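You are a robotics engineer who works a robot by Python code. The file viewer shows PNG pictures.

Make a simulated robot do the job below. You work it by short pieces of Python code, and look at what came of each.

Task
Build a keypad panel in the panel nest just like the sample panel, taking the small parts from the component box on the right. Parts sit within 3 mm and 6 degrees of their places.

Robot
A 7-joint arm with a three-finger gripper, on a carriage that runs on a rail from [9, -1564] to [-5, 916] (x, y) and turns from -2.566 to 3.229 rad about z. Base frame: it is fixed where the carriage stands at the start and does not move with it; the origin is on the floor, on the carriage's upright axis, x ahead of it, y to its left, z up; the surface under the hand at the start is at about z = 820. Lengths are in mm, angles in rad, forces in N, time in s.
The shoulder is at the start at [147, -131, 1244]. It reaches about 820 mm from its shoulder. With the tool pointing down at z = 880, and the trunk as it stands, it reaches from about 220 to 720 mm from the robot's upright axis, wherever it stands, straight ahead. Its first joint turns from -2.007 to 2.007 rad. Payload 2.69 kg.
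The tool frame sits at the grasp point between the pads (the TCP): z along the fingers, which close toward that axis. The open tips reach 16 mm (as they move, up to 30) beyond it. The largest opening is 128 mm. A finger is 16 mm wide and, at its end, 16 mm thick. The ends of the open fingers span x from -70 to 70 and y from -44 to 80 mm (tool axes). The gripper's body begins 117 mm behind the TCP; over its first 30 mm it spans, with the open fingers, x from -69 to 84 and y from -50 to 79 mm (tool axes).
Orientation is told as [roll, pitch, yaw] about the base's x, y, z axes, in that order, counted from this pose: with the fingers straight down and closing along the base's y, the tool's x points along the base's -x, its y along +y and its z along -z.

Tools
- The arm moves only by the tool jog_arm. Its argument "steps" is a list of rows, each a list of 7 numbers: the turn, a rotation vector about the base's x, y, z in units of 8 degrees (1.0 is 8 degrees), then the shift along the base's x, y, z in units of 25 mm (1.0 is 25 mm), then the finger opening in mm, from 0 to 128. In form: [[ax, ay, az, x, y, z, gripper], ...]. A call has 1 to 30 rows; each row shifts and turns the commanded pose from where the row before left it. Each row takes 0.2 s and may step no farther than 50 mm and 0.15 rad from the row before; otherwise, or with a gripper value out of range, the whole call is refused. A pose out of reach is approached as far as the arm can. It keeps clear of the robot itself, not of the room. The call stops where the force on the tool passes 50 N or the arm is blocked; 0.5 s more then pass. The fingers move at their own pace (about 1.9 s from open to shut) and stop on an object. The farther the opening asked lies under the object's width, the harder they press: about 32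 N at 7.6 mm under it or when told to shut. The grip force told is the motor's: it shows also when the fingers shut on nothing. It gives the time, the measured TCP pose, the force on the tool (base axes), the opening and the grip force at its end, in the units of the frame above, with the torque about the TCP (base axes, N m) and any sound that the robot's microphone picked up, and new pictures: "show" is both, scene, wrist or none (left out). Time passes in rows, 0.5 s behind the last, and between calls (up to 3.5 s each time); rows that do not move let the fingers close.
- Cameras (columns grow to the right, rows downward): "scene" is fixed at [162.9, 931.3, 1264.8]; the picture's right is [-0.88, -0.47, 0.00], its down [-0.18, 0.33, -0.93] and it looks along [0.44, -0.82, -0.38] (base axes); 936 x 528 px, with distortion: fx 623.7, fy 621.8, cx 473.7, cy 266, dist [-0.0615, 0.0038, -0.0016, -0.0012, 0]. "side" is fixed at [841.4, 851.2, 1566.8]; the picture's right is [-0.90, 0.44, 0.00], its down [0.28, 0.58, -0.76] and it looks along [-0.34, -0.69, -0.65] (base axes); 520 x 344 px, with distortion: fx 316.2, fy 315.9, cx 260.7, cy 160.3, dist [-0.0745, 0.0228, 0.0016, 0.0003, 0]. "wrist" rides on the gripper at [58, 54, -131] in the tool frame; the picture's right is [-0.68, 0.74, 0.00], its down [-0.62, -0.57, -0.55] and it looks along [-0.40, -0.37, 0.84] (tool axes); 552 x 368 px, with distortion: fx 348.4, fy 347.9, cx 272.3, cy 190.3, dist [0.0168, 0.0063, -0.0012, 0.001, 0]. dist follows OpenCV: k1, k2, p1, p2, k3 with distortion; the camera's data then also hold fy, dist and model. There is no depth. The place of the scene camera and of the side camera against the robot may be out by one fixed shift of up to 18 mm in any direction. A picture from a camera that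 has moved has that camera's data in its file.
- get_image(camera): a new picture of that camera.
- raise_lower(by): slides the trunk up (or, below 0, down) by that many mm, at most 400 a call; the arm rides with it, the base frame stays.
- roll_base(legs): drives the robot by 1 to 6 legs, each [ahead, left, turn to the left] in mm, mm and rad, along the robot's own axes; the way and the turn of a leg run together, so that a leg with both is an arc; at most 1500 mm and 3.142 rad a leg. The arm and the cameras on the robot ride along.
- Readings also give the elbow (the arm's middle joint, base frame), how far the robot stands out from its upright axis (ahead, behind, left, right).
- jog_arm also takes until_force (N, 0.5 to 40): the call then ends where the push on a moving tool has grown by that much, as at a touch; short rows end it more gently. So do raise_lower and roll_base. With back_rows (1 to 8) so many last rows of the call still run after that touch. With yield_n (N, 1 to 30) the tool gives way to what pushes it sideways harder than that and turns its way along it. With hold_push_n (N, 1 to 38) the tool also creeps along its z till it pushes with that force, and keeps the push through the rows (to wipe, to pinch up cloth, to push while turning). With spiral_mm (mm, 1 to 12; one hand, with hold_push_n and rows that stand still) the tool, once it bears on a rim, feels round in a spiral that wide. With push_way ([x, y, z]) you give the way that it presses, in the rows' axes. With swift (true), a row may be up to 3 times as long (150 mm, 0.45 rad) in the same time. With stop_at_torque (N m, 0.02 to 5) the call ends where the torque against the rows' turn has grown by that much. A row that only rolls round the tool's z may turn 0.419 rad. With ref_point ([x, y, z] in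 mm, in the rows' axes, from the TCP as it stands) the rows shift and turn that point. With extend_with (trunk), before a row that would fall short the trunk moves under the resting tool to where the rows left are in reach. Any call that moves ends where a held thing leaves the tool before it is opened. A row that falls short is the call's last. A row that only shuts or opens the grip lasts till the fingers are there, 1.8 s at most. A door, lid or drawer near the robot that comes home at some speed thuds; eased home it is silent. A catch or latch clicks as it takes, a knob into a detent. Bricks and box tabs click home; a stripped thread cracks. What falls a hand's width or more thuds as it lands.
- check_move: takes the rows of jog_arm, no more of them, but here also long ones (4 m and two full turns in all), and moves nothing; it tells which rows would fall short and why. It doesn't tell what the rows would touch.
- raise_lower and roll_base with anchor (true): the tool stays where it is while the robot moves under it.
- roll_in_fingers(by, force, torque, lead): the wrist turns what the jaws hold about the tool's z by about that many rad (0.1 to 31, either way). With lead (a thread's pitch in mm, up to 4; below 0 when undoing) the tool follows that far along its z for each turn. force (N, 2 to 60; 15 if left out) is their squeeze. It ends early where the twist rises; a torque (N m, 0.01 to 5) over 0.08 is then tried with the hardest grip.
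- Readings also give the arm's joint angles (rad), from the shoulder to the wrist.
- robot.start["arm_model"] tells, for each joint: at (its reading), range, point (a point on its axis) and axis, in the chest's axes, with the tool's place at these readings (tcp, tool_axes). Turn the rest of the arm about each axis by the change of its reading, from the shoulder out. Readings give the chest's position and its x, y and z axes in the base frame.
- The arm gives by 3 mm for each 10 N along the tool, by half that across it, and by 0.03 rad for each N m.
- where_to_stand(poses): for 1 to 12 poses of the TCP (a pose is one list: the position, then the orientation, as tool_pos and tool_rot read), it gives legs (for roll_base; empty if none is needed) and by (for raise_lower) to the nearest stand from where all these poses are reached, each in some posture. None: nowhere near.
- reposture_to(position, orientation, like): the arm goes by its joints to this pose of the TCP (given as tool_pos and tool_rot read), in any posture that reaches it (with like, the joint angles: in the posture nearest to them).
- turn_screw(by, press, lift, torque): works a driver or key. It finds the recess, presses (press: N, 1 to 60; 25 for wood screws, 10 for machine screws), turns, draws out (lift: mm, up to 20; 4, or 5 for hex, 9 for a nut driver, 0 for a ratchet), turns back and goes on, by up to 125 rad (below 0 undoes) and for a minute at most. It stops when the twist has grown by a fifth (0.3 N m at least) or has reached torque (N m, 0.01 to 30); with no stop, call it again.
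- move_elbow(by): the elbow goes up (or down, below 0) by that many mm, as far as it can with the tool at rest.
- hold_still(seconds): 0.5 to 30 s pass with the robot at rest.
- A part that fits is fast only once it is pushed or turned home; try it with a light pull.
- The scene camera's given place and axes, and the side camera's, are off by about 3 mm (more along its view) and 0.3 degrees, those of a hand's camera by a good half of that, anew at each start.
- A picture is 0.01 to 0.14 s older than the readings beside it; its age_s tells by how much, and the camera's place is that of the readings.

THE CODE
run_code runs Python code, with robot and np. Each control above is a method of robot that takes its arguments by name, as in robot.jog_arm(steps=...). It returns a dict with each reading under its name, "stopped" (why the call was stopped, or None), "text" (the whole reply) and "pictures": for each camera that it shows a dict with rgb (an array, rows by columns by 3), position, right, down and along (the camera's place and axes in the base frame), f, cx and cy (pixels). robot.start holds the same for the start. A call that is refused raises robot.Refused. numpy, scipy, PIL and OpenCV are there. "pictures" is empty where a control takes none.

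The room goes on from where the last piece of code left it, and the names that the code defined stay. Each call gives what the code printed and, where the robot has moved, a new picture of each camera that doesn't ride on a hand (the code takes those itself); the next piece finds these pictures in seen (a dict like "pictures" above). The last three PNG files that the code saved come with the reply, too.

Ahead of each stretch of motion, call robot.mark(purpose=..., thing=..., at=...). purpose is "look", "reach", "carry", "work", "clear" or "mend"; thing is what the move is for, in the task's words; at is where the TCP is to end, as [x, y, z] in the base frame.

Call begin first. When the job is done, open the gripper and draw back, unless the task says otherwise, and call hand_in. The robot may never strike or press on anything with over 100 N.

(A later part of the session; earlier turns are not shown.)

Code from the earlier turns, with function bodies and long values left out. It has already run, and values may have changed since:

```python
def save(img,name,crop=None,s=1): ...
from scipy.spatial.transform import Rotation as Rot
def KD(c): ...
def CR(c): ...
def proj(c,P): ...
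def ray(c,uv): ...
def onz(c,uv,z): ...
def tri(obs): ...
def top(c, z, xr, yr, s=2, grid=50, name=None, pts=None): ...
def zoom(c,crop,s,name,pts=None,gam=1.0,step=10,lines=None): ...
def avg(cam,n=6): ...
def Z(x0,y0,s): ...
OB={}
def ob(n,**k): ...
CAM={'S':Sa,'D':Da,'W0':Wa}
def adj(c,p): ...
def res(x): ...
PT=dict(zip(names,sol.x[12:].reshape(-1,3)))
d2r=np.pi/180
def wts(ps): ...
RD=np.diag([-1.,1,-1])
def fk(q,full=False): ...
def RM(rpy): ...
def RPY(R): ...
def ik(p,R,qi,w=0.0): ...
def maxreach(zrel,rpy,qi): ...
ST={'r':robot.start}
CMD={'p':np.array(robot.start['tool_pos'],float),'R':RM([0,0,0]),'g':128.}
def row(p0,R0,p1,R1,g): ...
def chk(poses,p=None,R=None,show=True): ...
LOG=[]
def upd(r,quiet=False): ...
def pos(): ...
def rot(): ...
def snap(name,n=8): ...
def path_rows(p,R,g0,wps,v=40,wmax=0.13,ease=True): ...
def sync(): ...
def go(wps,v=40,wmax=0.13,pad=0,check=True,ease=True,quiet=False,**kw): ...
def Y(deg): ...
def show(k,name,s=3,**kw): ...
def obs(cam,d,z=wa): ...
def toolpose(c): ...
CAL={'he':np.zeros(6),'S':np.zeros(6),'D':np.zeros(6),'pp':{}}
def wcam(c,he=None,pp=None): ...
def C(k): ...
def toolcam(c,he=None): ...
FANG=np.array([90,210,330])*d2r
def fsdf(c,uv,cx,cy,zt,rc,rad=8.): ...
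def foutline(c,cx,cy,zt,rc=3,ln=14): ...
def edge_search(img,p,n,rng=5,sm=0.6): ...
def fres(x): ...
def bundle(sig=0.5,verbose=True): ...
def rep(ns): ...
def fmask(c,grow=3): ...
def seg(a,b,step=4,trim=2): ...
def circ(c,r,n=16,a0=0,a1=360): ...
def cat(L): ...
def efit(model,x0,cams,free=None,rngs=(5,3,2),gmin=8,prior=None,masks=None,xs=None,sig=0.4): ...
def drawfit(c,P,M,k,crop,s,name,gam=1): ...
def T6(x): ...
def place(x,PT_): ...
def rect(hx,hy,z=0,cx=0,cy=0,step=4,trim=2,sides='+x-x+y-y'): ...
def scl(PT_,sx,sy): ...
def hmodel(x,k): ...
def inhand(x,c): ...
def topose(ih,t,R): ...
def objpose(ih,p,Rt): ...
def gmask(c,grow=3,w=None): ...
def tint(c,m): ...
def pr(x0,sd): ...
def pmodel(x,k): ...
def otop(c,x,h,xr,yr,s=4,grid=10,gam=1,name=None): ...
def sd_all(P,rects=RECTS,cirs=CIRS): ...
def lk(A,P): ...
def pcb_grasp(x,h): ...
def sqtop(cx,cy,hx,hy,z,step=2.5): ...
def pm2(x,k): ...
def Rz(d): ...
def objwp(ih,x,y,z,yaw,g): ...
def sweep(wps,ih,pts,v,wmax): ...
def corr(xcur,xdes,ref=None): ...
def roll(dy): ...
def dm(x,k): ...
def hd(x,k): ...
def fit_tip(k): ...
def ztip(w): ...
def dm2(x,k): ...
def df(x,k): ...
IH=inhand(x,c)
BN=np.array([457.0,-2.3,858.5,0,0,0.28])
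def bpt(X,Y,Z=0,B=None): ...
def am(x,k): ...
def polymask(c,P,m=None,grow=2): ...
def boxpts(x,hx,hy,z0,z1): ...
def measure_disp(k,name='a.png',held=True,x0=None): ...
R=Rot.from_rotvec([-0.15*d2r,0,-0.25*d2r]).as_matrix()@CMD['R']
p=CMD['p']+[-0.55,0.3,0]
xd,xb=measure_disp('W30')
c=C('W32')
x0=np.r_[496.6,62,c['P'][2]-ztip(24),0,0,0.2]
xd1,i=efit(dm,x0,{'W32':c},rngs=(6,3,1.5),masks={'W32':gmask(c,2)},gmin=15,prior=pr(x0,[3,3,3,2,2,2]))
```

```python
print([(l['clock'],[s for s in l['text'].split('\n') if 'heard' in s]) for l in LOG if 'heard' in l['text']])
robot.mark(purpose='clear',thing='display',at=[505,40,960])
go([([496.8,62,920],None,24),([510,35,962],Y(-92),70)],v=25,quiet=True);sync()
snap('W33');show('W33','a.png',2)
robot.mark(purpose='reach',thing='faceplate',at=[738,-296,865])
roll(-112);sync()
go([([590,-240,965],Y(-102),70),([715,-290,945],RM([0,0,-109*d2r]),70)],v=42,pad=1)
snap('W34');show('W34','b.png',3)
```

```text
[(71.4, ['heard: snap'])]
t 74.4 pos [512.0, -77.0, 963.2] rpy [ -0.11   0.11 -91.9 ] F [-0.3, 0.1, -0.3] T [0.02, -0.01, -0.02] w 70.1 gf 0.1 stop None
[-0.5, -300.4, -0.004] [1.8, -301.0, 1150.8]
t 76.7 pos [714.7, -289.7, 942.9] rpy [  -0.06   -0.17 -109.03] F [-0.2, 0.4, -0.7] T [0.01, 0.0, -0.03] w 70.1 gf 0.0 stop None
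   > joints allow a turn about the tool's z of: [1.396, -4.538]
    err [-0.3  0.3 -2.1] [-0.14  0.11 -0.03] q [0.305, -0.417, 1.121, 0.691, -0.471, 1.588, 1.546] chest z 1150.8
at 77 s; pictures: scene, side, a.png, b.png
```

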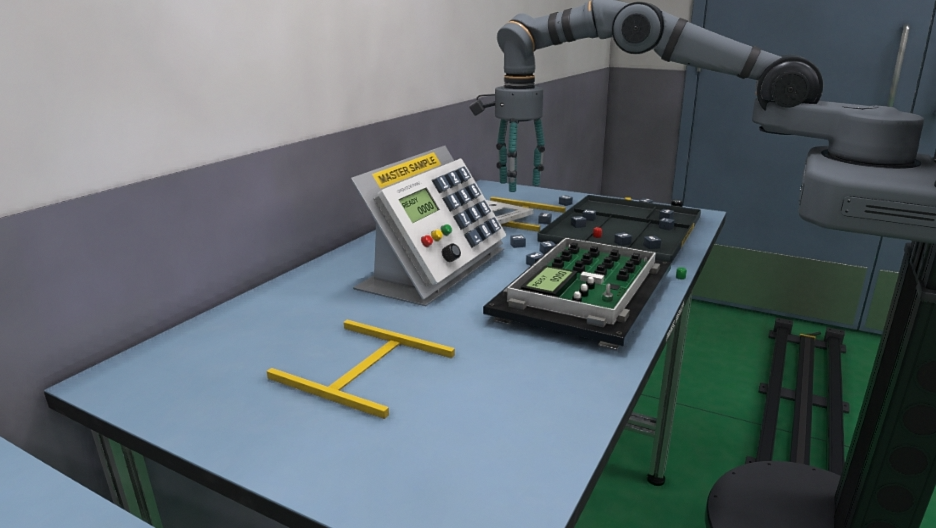

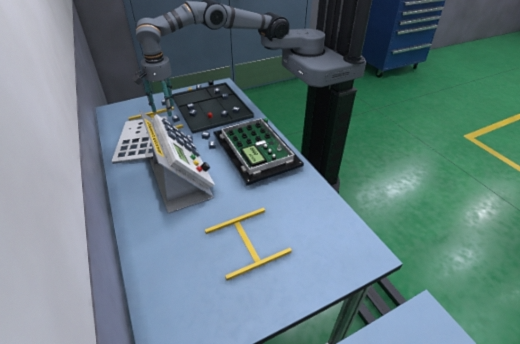

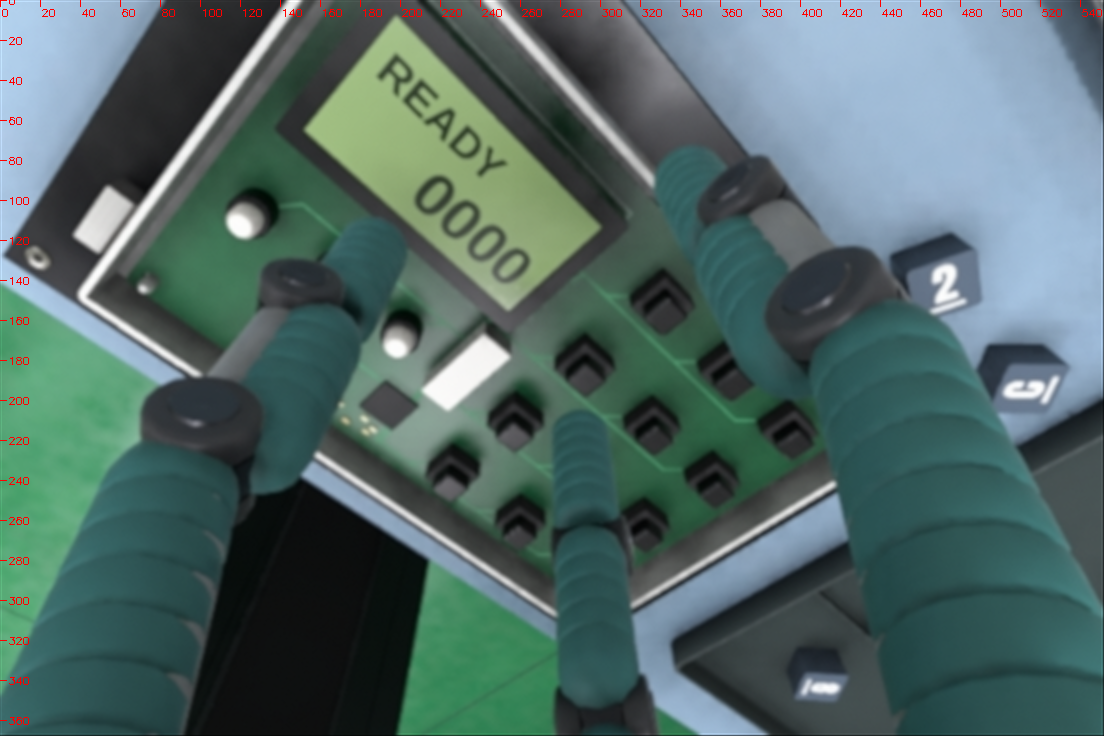

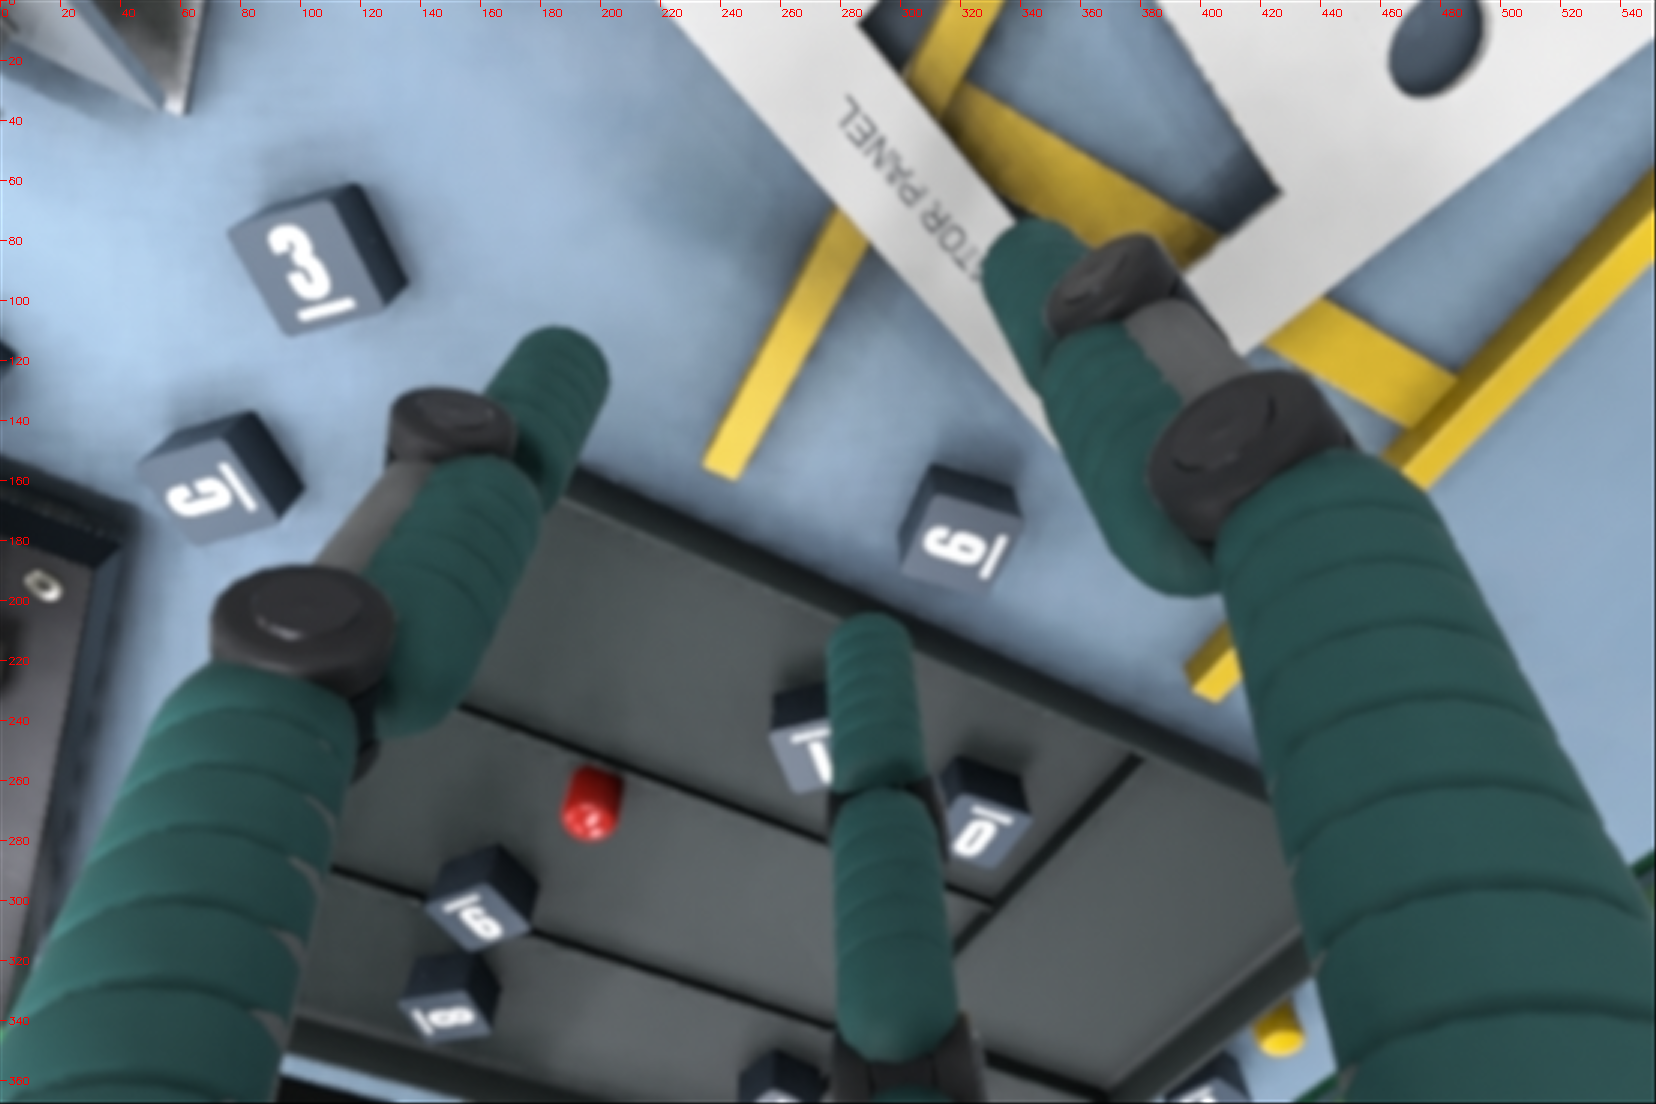

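```python
obs('W34',{'k3':(304,268),'kC':(210,490),'k9':(960,548),'s+-':(43,586),'red':(589,822),'k0':(984,835),'k6':(478,920),'k8':(447,1020),'yel':(1280,1043),'r4a':(721,472),'r3a':(1203,697),'fw4':(1285,192),'fL0':(1437,38)})
obs('W33',{'s-+':(37,258),'k2':(944,291),'kC':(1031,390),'k8':(819,688)},Z(0,0,2))
OB['fw2'].pop('W1');OB['fw3'].pop('W1')
names=bundle(verbose=False);print(CAL['he'][:3],CAL['he'][3:]/d2r,CAL['pp']['W34'])
def fm(x,k):
    L=[scl(rect(88,133),x[6]/88,x[7]/133)]
    w_=rect(21,42,0,step=3);L.append((w_[0]*[x[8]/21,x[9]/42,1]+[40,64.3,0],w_[1]))
    for yy in (104.5,72.5,40.5):
        cc=circ((0,0,0),1,14);L.append((cc[0]*x[10]+[-20,yy,0],cc[1]))
    kk=rect(13,13,0,step=5,trim=3)
    for r_ in range(4):
        for c_ in range(3): L.append((kk[0]*x[11]/13+[57-38*r_,-17.2-40*c_,0],kk[1]))
    return place(x,cat(L))
src=np.array([[88,133,0],[-88,133,0],[-20,104.5,0],[-20,72.5,0],[-20,40.5,0],[-58,72.3,0],[19,106,0],[61,106,0]],float);dst=np.array([PT[k] for k in('fTL','fBL','fL0','fL1','fL2','fK','fw4','fw1')])
Rk=Rot.align_vectors(dst-dst.mean(0),src-src.mean(0))[0];tk=dst.mean(0)-Rk.apply(src.mean(0));print(tk,Rk.as_euler('xyz')/d2r,(Rk.apply(src)+tk-dst).round(1))
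cams={k:C(k) for k in ('W0','W1','W23','W34','D')}
MK={k:gmask(c,2) for k,c in cams.items() if k[0]=='W'}
smp=np.array([[a,b,z] for a,z in((660,820),(660,865),(760,1010),(825,1025),(830,820)) for b in(-158,158)],float)
MK['D']=polymask(cams['D'],smp);MK['W1']=polymask(cams['W1'],smp,MK['W1'])
x,i=efit(fm,np.r_[tk,Rk.as_euler('xyz')/d2r,88,133,21,42,8.5,13.5],cams,rngs=(3,2,1.5),masks=MK,gmin=10);print(x,i['sd'],i['med'],i['n']);FX=x
drawfit(cams['W34'],fm(x,0)[0],i['M'],'W34',(200,0,552,200),4,'a.png');drawfit(cams['W23'],fm(x,0)[0],i['M'],'W23',(300,240,500,368),7,'b.png');drawfit(cams['D'],fm(x,0)[0],i['M'],'D',(100,105,180,170),12,'c.png');
```

```text
[-1.   -1.38  2.77] [-0.07 -0.07 -0.07] [-0.18  0.03 -0.3  -0.   -0.   -0.  ]
[ 832.07 -270.83  835.82] [  0.45  -3.38 161.46] [[ 0.3 -1.4 -0.1]
 [ 0.5 -0.2 -0.2]
 [-0.1 -0.8  0.5]
 [ 0.1 -0.4 -0. ]
 [-0.  -0.5 -0.1]
 [-0.1  0.1 -0.1]
 [-0.9  2.2  0.1]
 [ 0.2  1.1 -0.1]]
[ 832.49 -270.76  836.41    0.04   -3.68  161.39   88.67  133.95   21.91   43.65    8.45   13.11] [0.1  0.1  0.1  0.05 0.05 0.05 0.1  0.11 0.09 0.12 0.12 0.11] 0.14538194480189506 817
at 77 s; pictures: a.png, b.png, c.png
```

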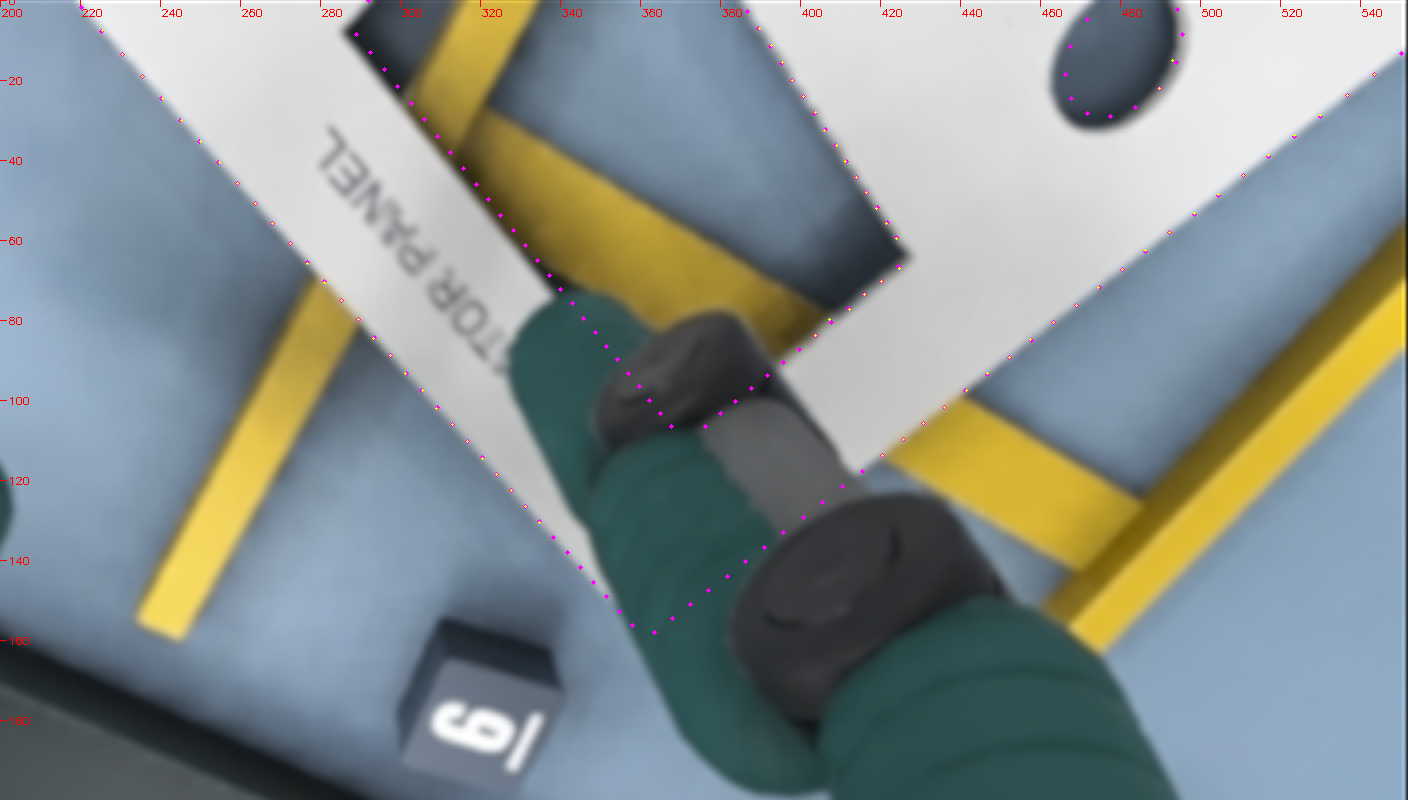

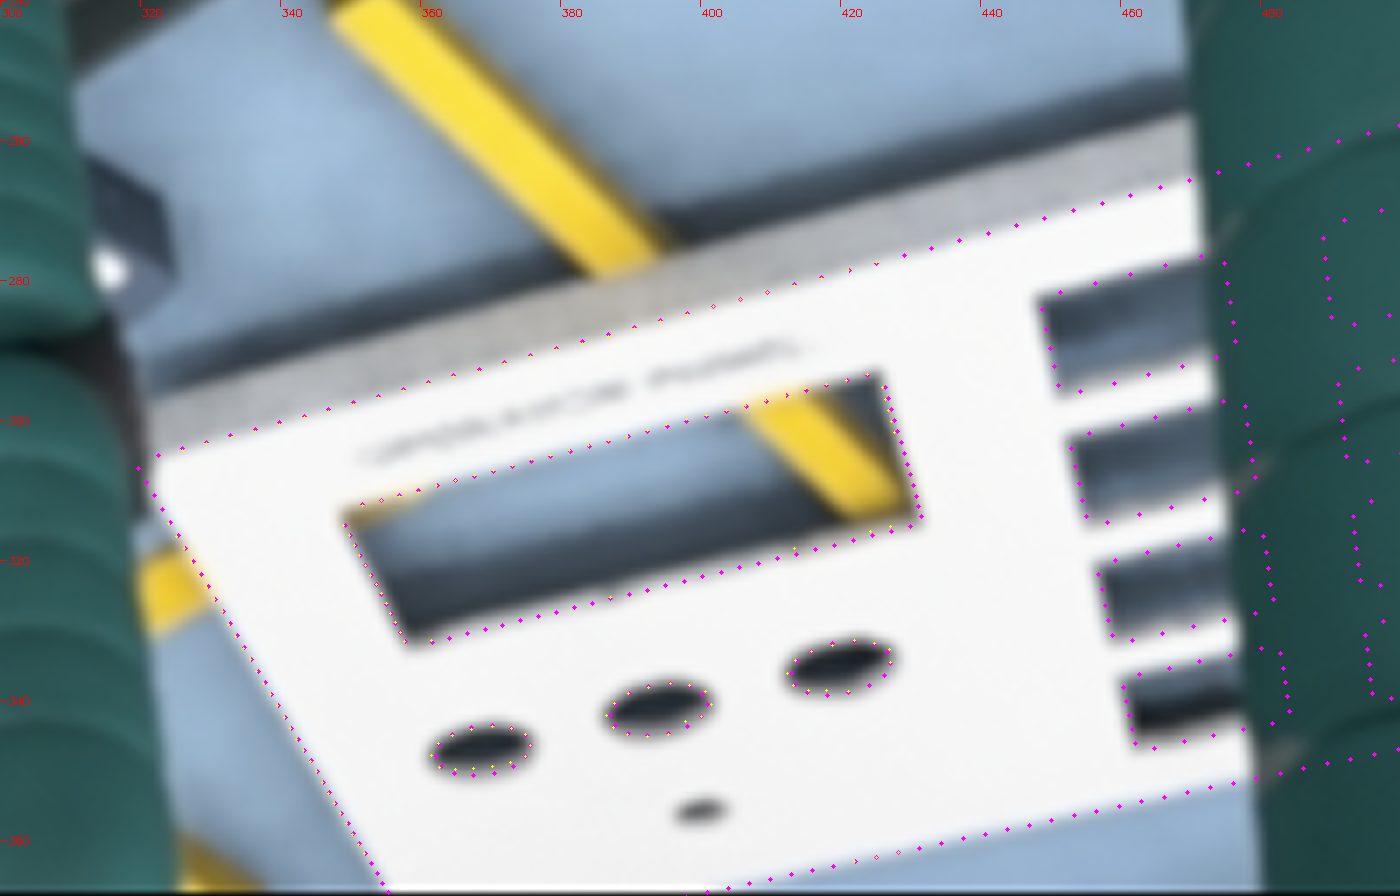

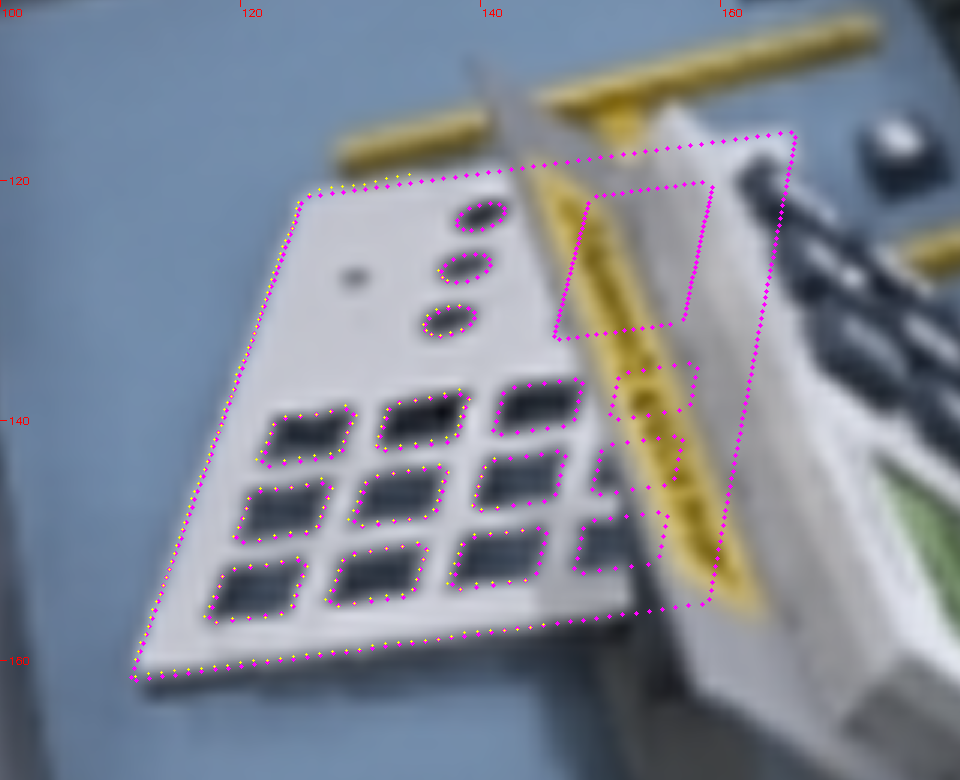

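```python
def rectn(hx,hy,cx=0,cy=0,step=4,trim=2,n=None):
    """points, tangents and outward normals of a rectangle; fixed count n=(nx,ny)"""
    nx,ny=n;P=[];T=[];N=[]
    for sgn in(1,-1):
        t=np.linspace(-1,1,ny)*(hy-trim);P+=[np.c_[np.full(ny,cx+sgn*hx),cy+t,0*t]];T+=[np.tile([0,1.,0],(ny,1))];N+=[np.tile([sgn,0,0.],(ny,1))]
        t=np.linspace(-1,1,nx)*(hx-trim);P+=[np.c_[cx+t,np.full(nx,cy+sgn*hy),0*t]];T+=[np.tile([1.,0,0],(nx,1))];N+=[np.tile([0,sgn,0.],(nx,1))]
    return np.vstack(P),np.vstack(T),np.vstack(N)
def circn(r,cx,cy,n=16):
    a=np.linspace(0,2*np.pi,n,endpoint=False);N=np.c_[np.cos(a),np.sin(a),0*a];return N*r+[cx,cy,0],np.c_[-np.sin(a),np.cos(a),0*a],N
def face_model(x,campos,g,xref=None):
    hx,hy,wx,wy,lr,kh,th,sk,wX,wY,lY,kY=g
    t,R=T6(x if xref is None else xref);cl=R.T@(np.asarray(campos)-t);L=[]
    P,T,N=rectn(hx,hy,n=(40,60),trim=4);vis=((cl-P)*N).sum(1)>0;L.append((P,T));P2=P.copy();P2[:,2]=-sk;P2[~vis]=np.nan;L.append((P2,T))
    H=[rectn(wx,wy,wX,wY,n=(14,28))]+[circn(lr,-20,lY+d) for d in(32,0,-32)]+[rectn(kh,kh,57-38*r_,kY-40*c_,n=(6,6),trim=2.5) for r_ in range(4) for c_ in range(3)]
    for P,T,N in H:
        P=P.copy();P[((cl-P)*-N).sum(1)>0,2]=-th;L.append((P,T))
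    return place(x,cat(L))
def fm(x,k): return face_model(x[:6],cams[k]['position'],x[6:],FX[:6])
g0=[88.3,133.5,23,44,9.5,14,3,10,40,64.3,72.4,-17.2]
cams['S']=C('S');MK['S']=polymask(cams['S'],smp)
x,i=efit(fm,np.r_[FX[:6],g0],{k:cams[k] for k in cams if k!='S'},rngs=(3,2,1.5),masks=MK,gmin=10,prior=lambda z:(z[6:]-np.array(g0))/np.array([1,1,2,2,2,2,2,3,.3,.5,.5,.5]));print(x[:6],x[6:],i['sd'],i['med'],i['n']);FX2=x
drawfit(cams['W34'],fm(x,'W34')[0],i['M'],'W34',(200,0,552,200),4,'a.png');drawfit(cams['W23'],fm(x,'W23')[0],i['M'],'W23',(300,240,500,368),7,'b.png')
t,R=T6(x);print('normal',R[:,2],'corner z',[(t+R@[a*88,b*133,-x[13]]).round(1) for a in(1,-1) for b in(1,-1)])
```

```text
[ 832.58 -271.24  836.65    0.06   -3.77  161.42] [ 88.93 133.41  22.66  43.87   9.23  13.7    1.92  11.16  40.74  64.23  72.25 -18.13] [0.13 0.23 0.12 0.05 0.07 0.05 0.14 0.22 0.06 0.1  0.12 0.08 0.14 0.12 0.14 0.23 0.25 0.23] 0.16644253015624635 989
normal [ 0.06 -0.02  1.  ] corner z [array([ 706.3, -369.1,  831.4]), array([ 791. , -117. ,  831.2]), array([ 872.8, -425.1,  819.9]), array([ 957.5, -172.9,  819.6])]
at 77 s; pictures: a.png, b.png
```

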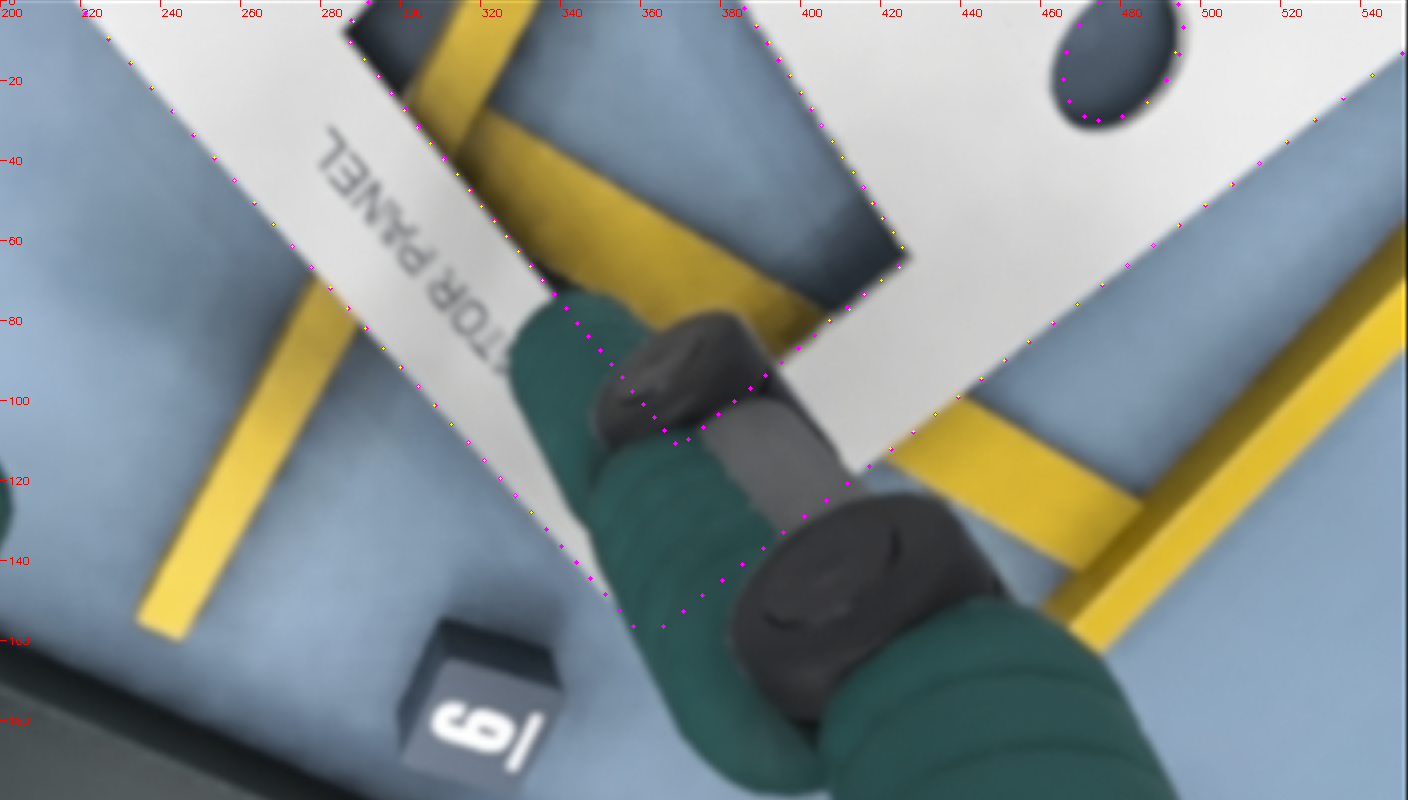

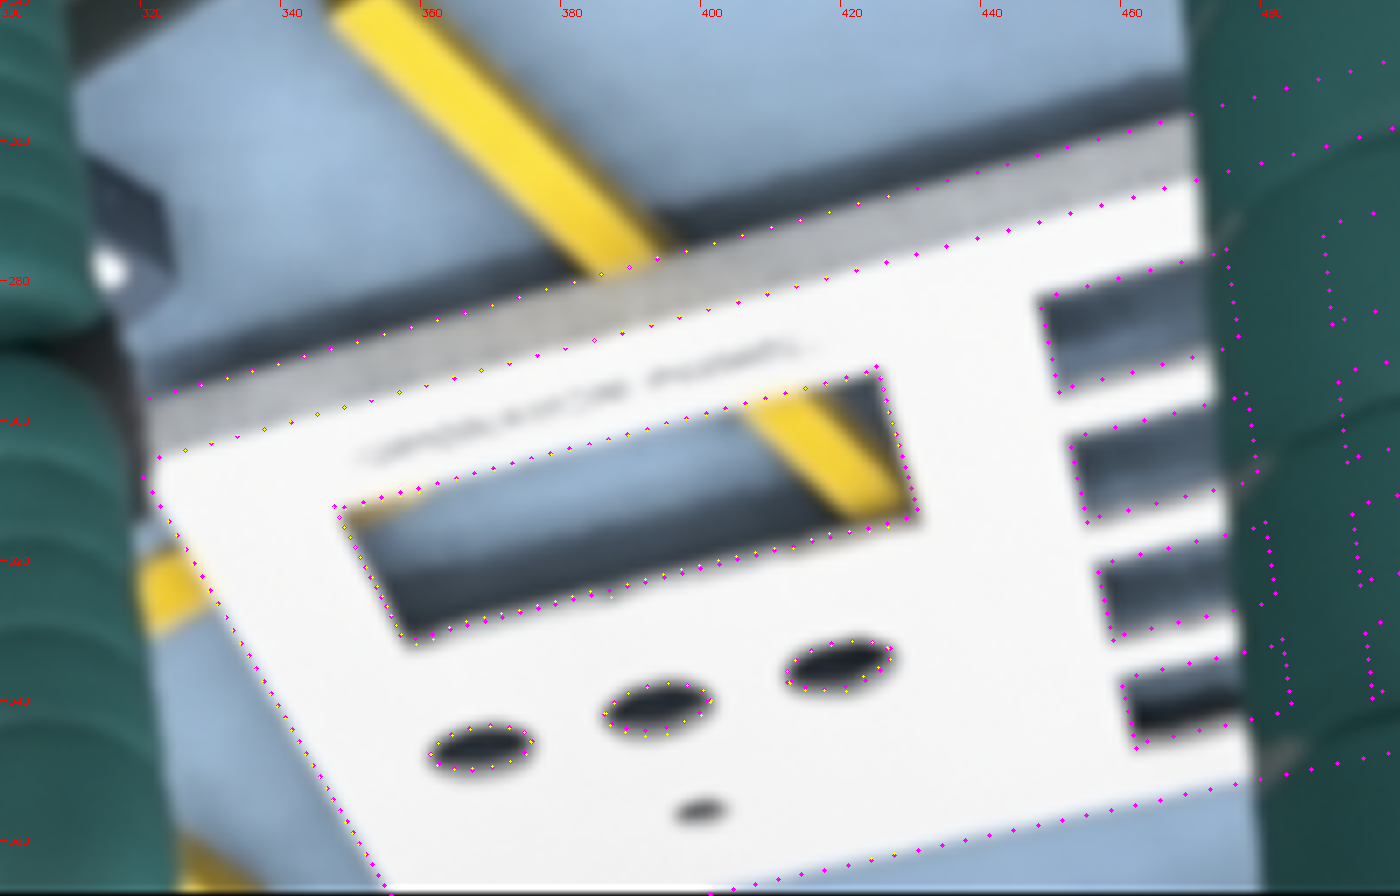

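```python
FG=FX2[6:].copy()
def face_grasp(x,h):
    t,Rb=T6(x);Rt=Rb@Rot.from_euler('y',4.2,degrees=True).as_matrix()@Rz(90)@RD
    tip=t+Rb@np.array([82.8,55,-2.0])+Rt[:,2]*(4.9-h)
    return tip-Rt[:,2]*ztip(39.5),Rt
p,R=face_grasp(FX2,0);print(p,RPY(R)/d2r,R[:,1],R[:,2]);chk([(p,R)])
t,Rb=T6(FX2);print([ (Rb.T@(p+R@[27.7*np.cos(a),27.7*np.sin(a),ztip(39.5)]-t)).round(1) for a in FANG])
p1,R=face_grasp(FX2,17)
go([(p1+[0,0,15],R,52),(p1,R,52)],v=20,pad=1)
def fit_face(k,x0,sd=(3,3,3,.2,.2,.5),rngs=(5,2.5,1.5),name='a.png',extra=None):
    c=C(k);f=lambda x,kk:face_model(x,c['position'],FG,x0)
    x,i=efit(f,x0[:6],{k:c},rngs=rngs,masks={k:gmask(c,2) if extra is None else gmask(c,2)|extra},gmin=10,prior=pr(x0[:6],sd));print('face',x,i['sd'],i['med'],i['n'])
    if name: drawfit(c,f(x,k)[0],i['M'],k,(0,0,552,368),2.5,name)
    return x
snap('W35');x=fit_face('W35',FX2[:6]);c=C('W35');t,Rb=T6(x)
tips=np.array([Rb.T@(c['P']+c['R']@[27.7*np.cos(a),27.7*np.sin(a),ztip(39.5)+17]-t) for a in FANG]);print(tips,tips.mean(0))
```

```text
[ 736.45 -296.93  865.65] [   0.43   -0.06 -108.57] [ 0.95 -0.32  0.01] [ 0.01 -0.   -1.  ]
every row is in reach
[array([54.8, 55. , -4.9]), array([96.3, 79. , -7.9]), array([96.3, 31. , -7.9])]
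t 78.2 pos [736.7, -297.1, 881.9] rpy [   0.46   -0.17 -108.63] F [1.0, -0.3, 0.1] T [-0.01, -0.02, 0.06] w 52.0 gf 0.1 stop None
   > joints allow a turn about the tool's z of: [1.571, -4.538]
    err [ 0.37 -0.23 -0.75] [-0.12  0.01 -0.06] q [0.211, -0.279, 1.307, 0.539, -0.454, 1.532, 1.518] chest z 1150.8
face [ 833.76 -270.87  835.89   -0.09   -4.11  161.27] [0.07 0.07 0.32 0.14 0.18 0.05] 0.10606508824643175 120
[[55.89 56.41 -4.98]
 [97.25 80.49 -8.26]
 [97.35 32.51 -8.39]] [83.5  56.47 -7.21]
at 78 s; pictures: scene, side, a.png
```

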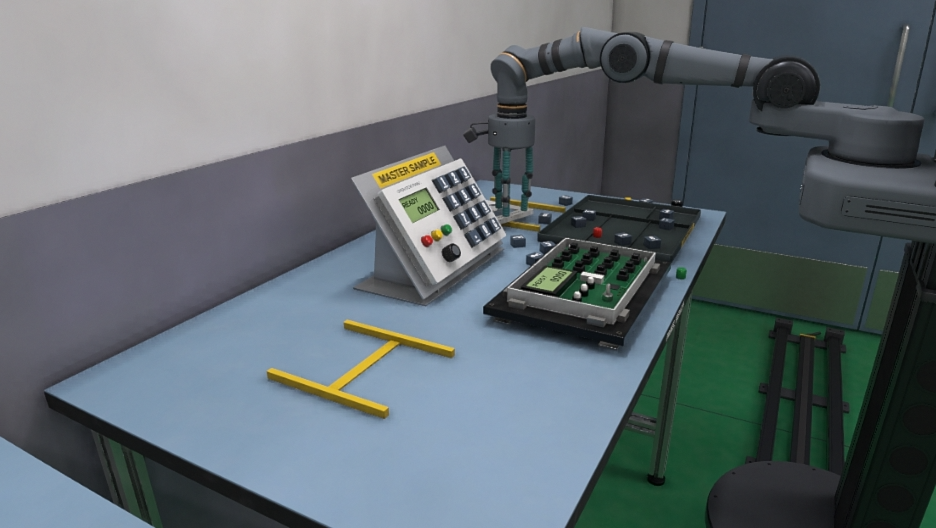

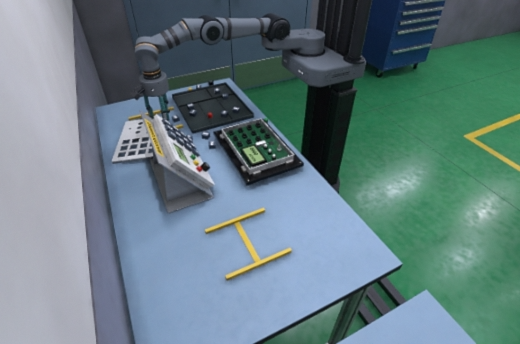

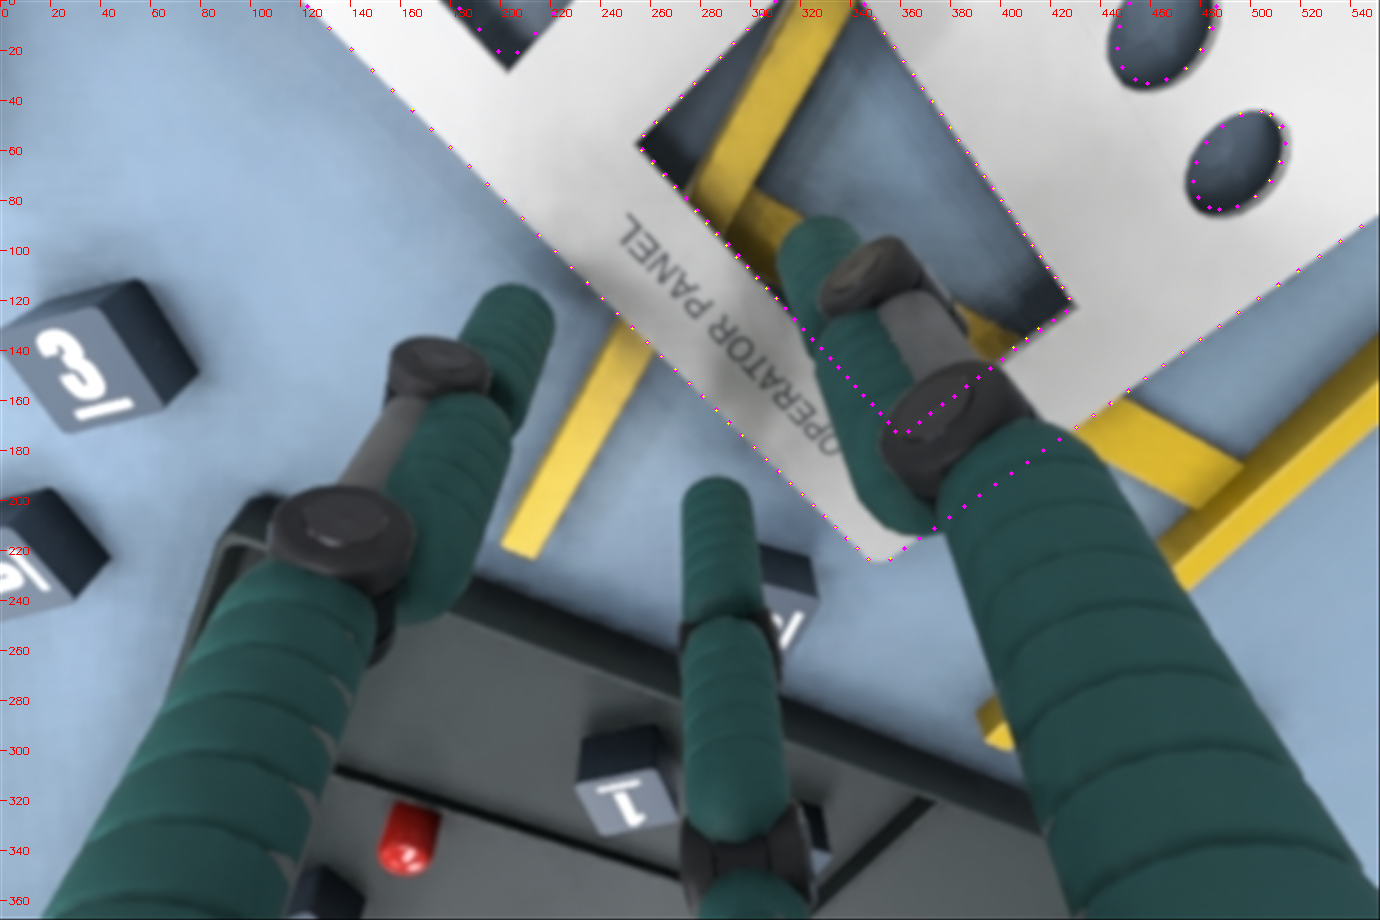

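```python
go([(CMD['p']+Rb@np.array([-1.0,-1.0,0.2])+c['R'][:,2]*17,None,52)],v=6,until_force=6,quiet=True);print(ST['r']['stopped'])
snap('W36');x=fit_face('W36',x,name=None);c=C('W36');t,Rb=T6(x)
tips=np.array([Rb.T@(c['P']+c['R']@[27.7*np.cos(a),27.7*np.sin(a),ztip(39.5)]-t) for a in FANG]);print(tips,tips.mean(0))
if -7.5<tips[0,2]<-4.0 and abs(tips.mean(0)[0]-82.5)<2.5:
    go([(CMD['p'],None,28)],pad=1,check=False)
    snap('W37');x=fit_face('W37',x,sd=(3,3,3,2,2,1));c=C('W37');t,Rb=T6(x);r_=c['w']/2+8
    tips=np.array([Rb.T@(c['P']+c['R']@[r_*np.cos(a),r_*np.sin(a),ztip(c['w'])]-t) for a in FANG]);print(tips,tips.mean(0))
```

```text
None
face [ 834.12 -271.53  837.52   -0.04   -4.09  161.24] [0.07 0.06 0.25 0.11 0.13 0.05] 0.08840247637883762 107
[[54.74 55.82 -5.52]
 [96.1  79.92 -8.77]
 [96.22 31.95 -8.91]] [82.36 55.9  -7.73]
t 80.8 pos [738.4, -296.7, 865.9] rpy [   0.46   -0.17 -108.63] F [0.9, 0.1, 0.5] T [0.02, 0.04, 0.01] w 39.4 gf 32.2 stop None
   > mean force: [0.21, -0.12, 0.07]
   > joints allow a turn about the tool's z of: [1.571, -4.538]
    err [ 0.65 -0.38  0.12] [-0.12  0.01 -0.06] q [0.195, -0.26, 1.351, 0.517, -0.443, 1.506, 1.524] chest z 1150.8
face [ 835.16 -270.99  836.73    0.18   -4.63  161.28] [0.07 0.06 0.31 0.12 0.24 0.05] 0.09096974130001728 99
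[[55.67 56.76 -5.44]
 [97.02 80.81 -9.15]
 [97.1  32.83 -9.11]] [83.26 56.8  -7.9 ]
at 81 s; pictures: scene, side, a.png
```

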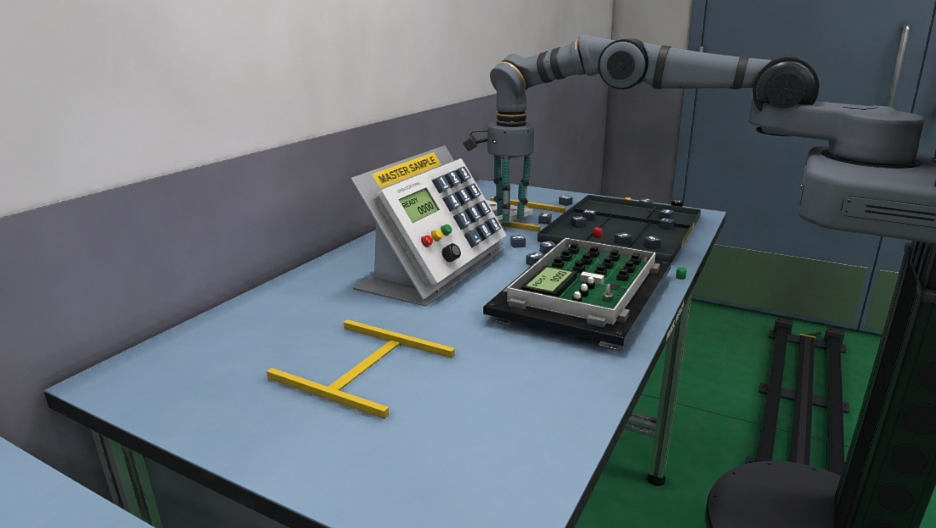

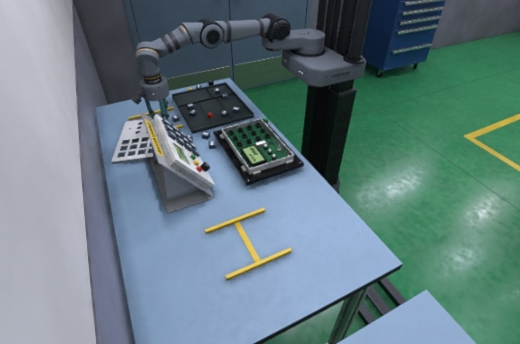

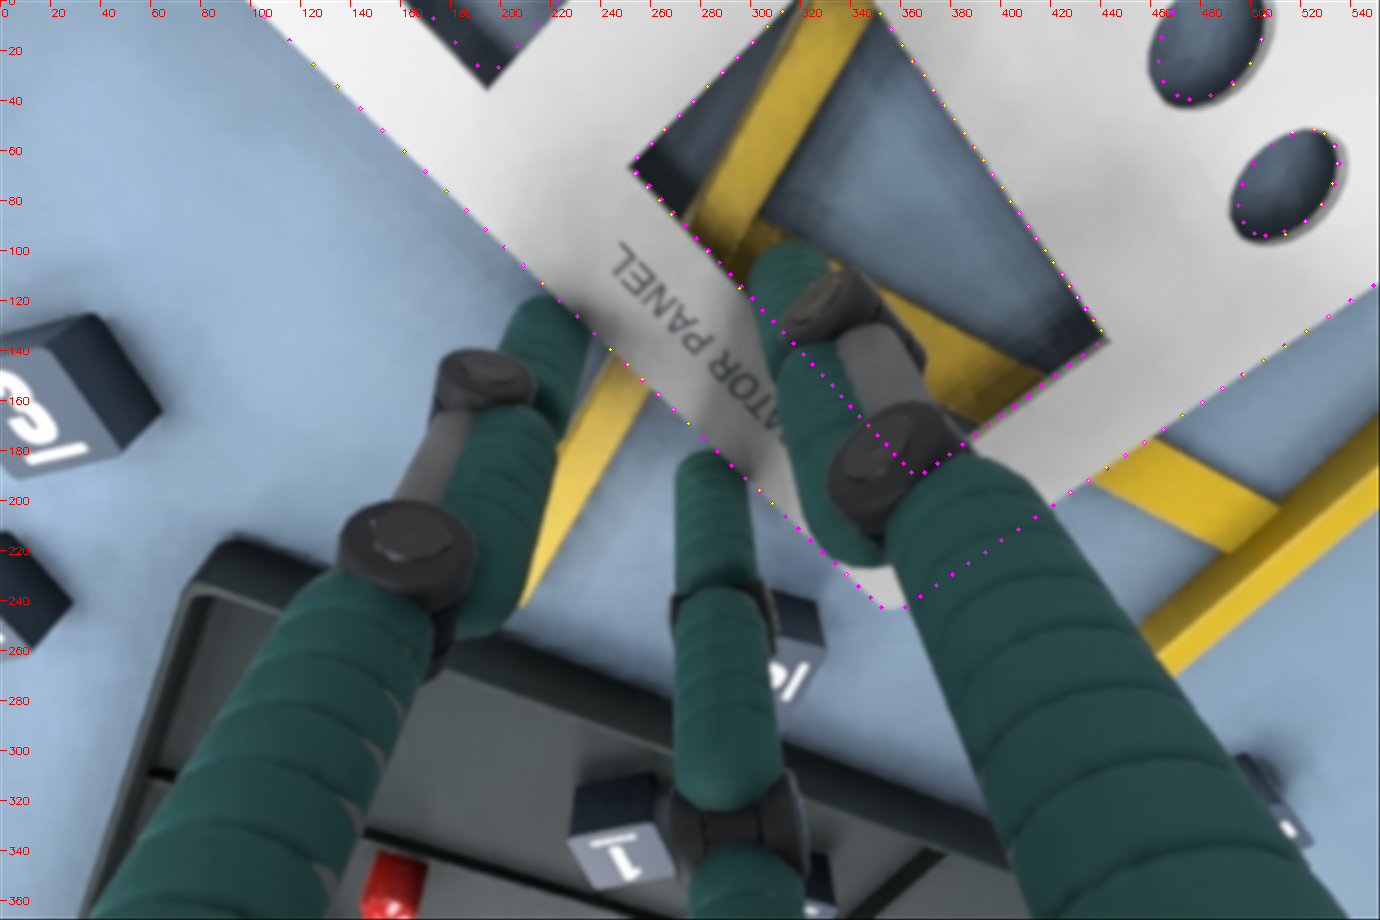

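```python
robot.mark(purpose='carry',thing='faceplate',at=[540,54,900])
go([(CMD['p']+[-2,-1,20],None,28),(CMD['p']+[-8,-12,36],None,28)],v=8,pad=2)
snap('W38');CAM['D38'],_=avg('side',2)
a=CAM['W37']['rgb'];b=CAM['W38']['rgb'];save(np.dstack([a[...,0],b[...,0],b[...,0]]),'a.png',s=2)
zoom(CAM['D38'],(90,90,200,180),10,'b.png');
```

```text
t 82.7 pos [728.6, -309.4, 900.5] rpy [   0.4    -0.29 -108.63] F [0.2, -0.3, -0.9] T [-0.03, 0.1, 0.02] w 39.4 gf 31.3 stop None
   > mean force: [-0.18, 0.36, -1.62]
   > joints allow a turn about the tool's z of: [1.571, -4.538]
    err [-1.15 -1.08 -1.28] [-0.21  0.1  -0.06] q [0.311, -0.386, 1.243, 0.602, -0.456, 1.538, 1.522] chest z 1150.5
at 83 s; pictures: scene, side, a.png, b.png
```

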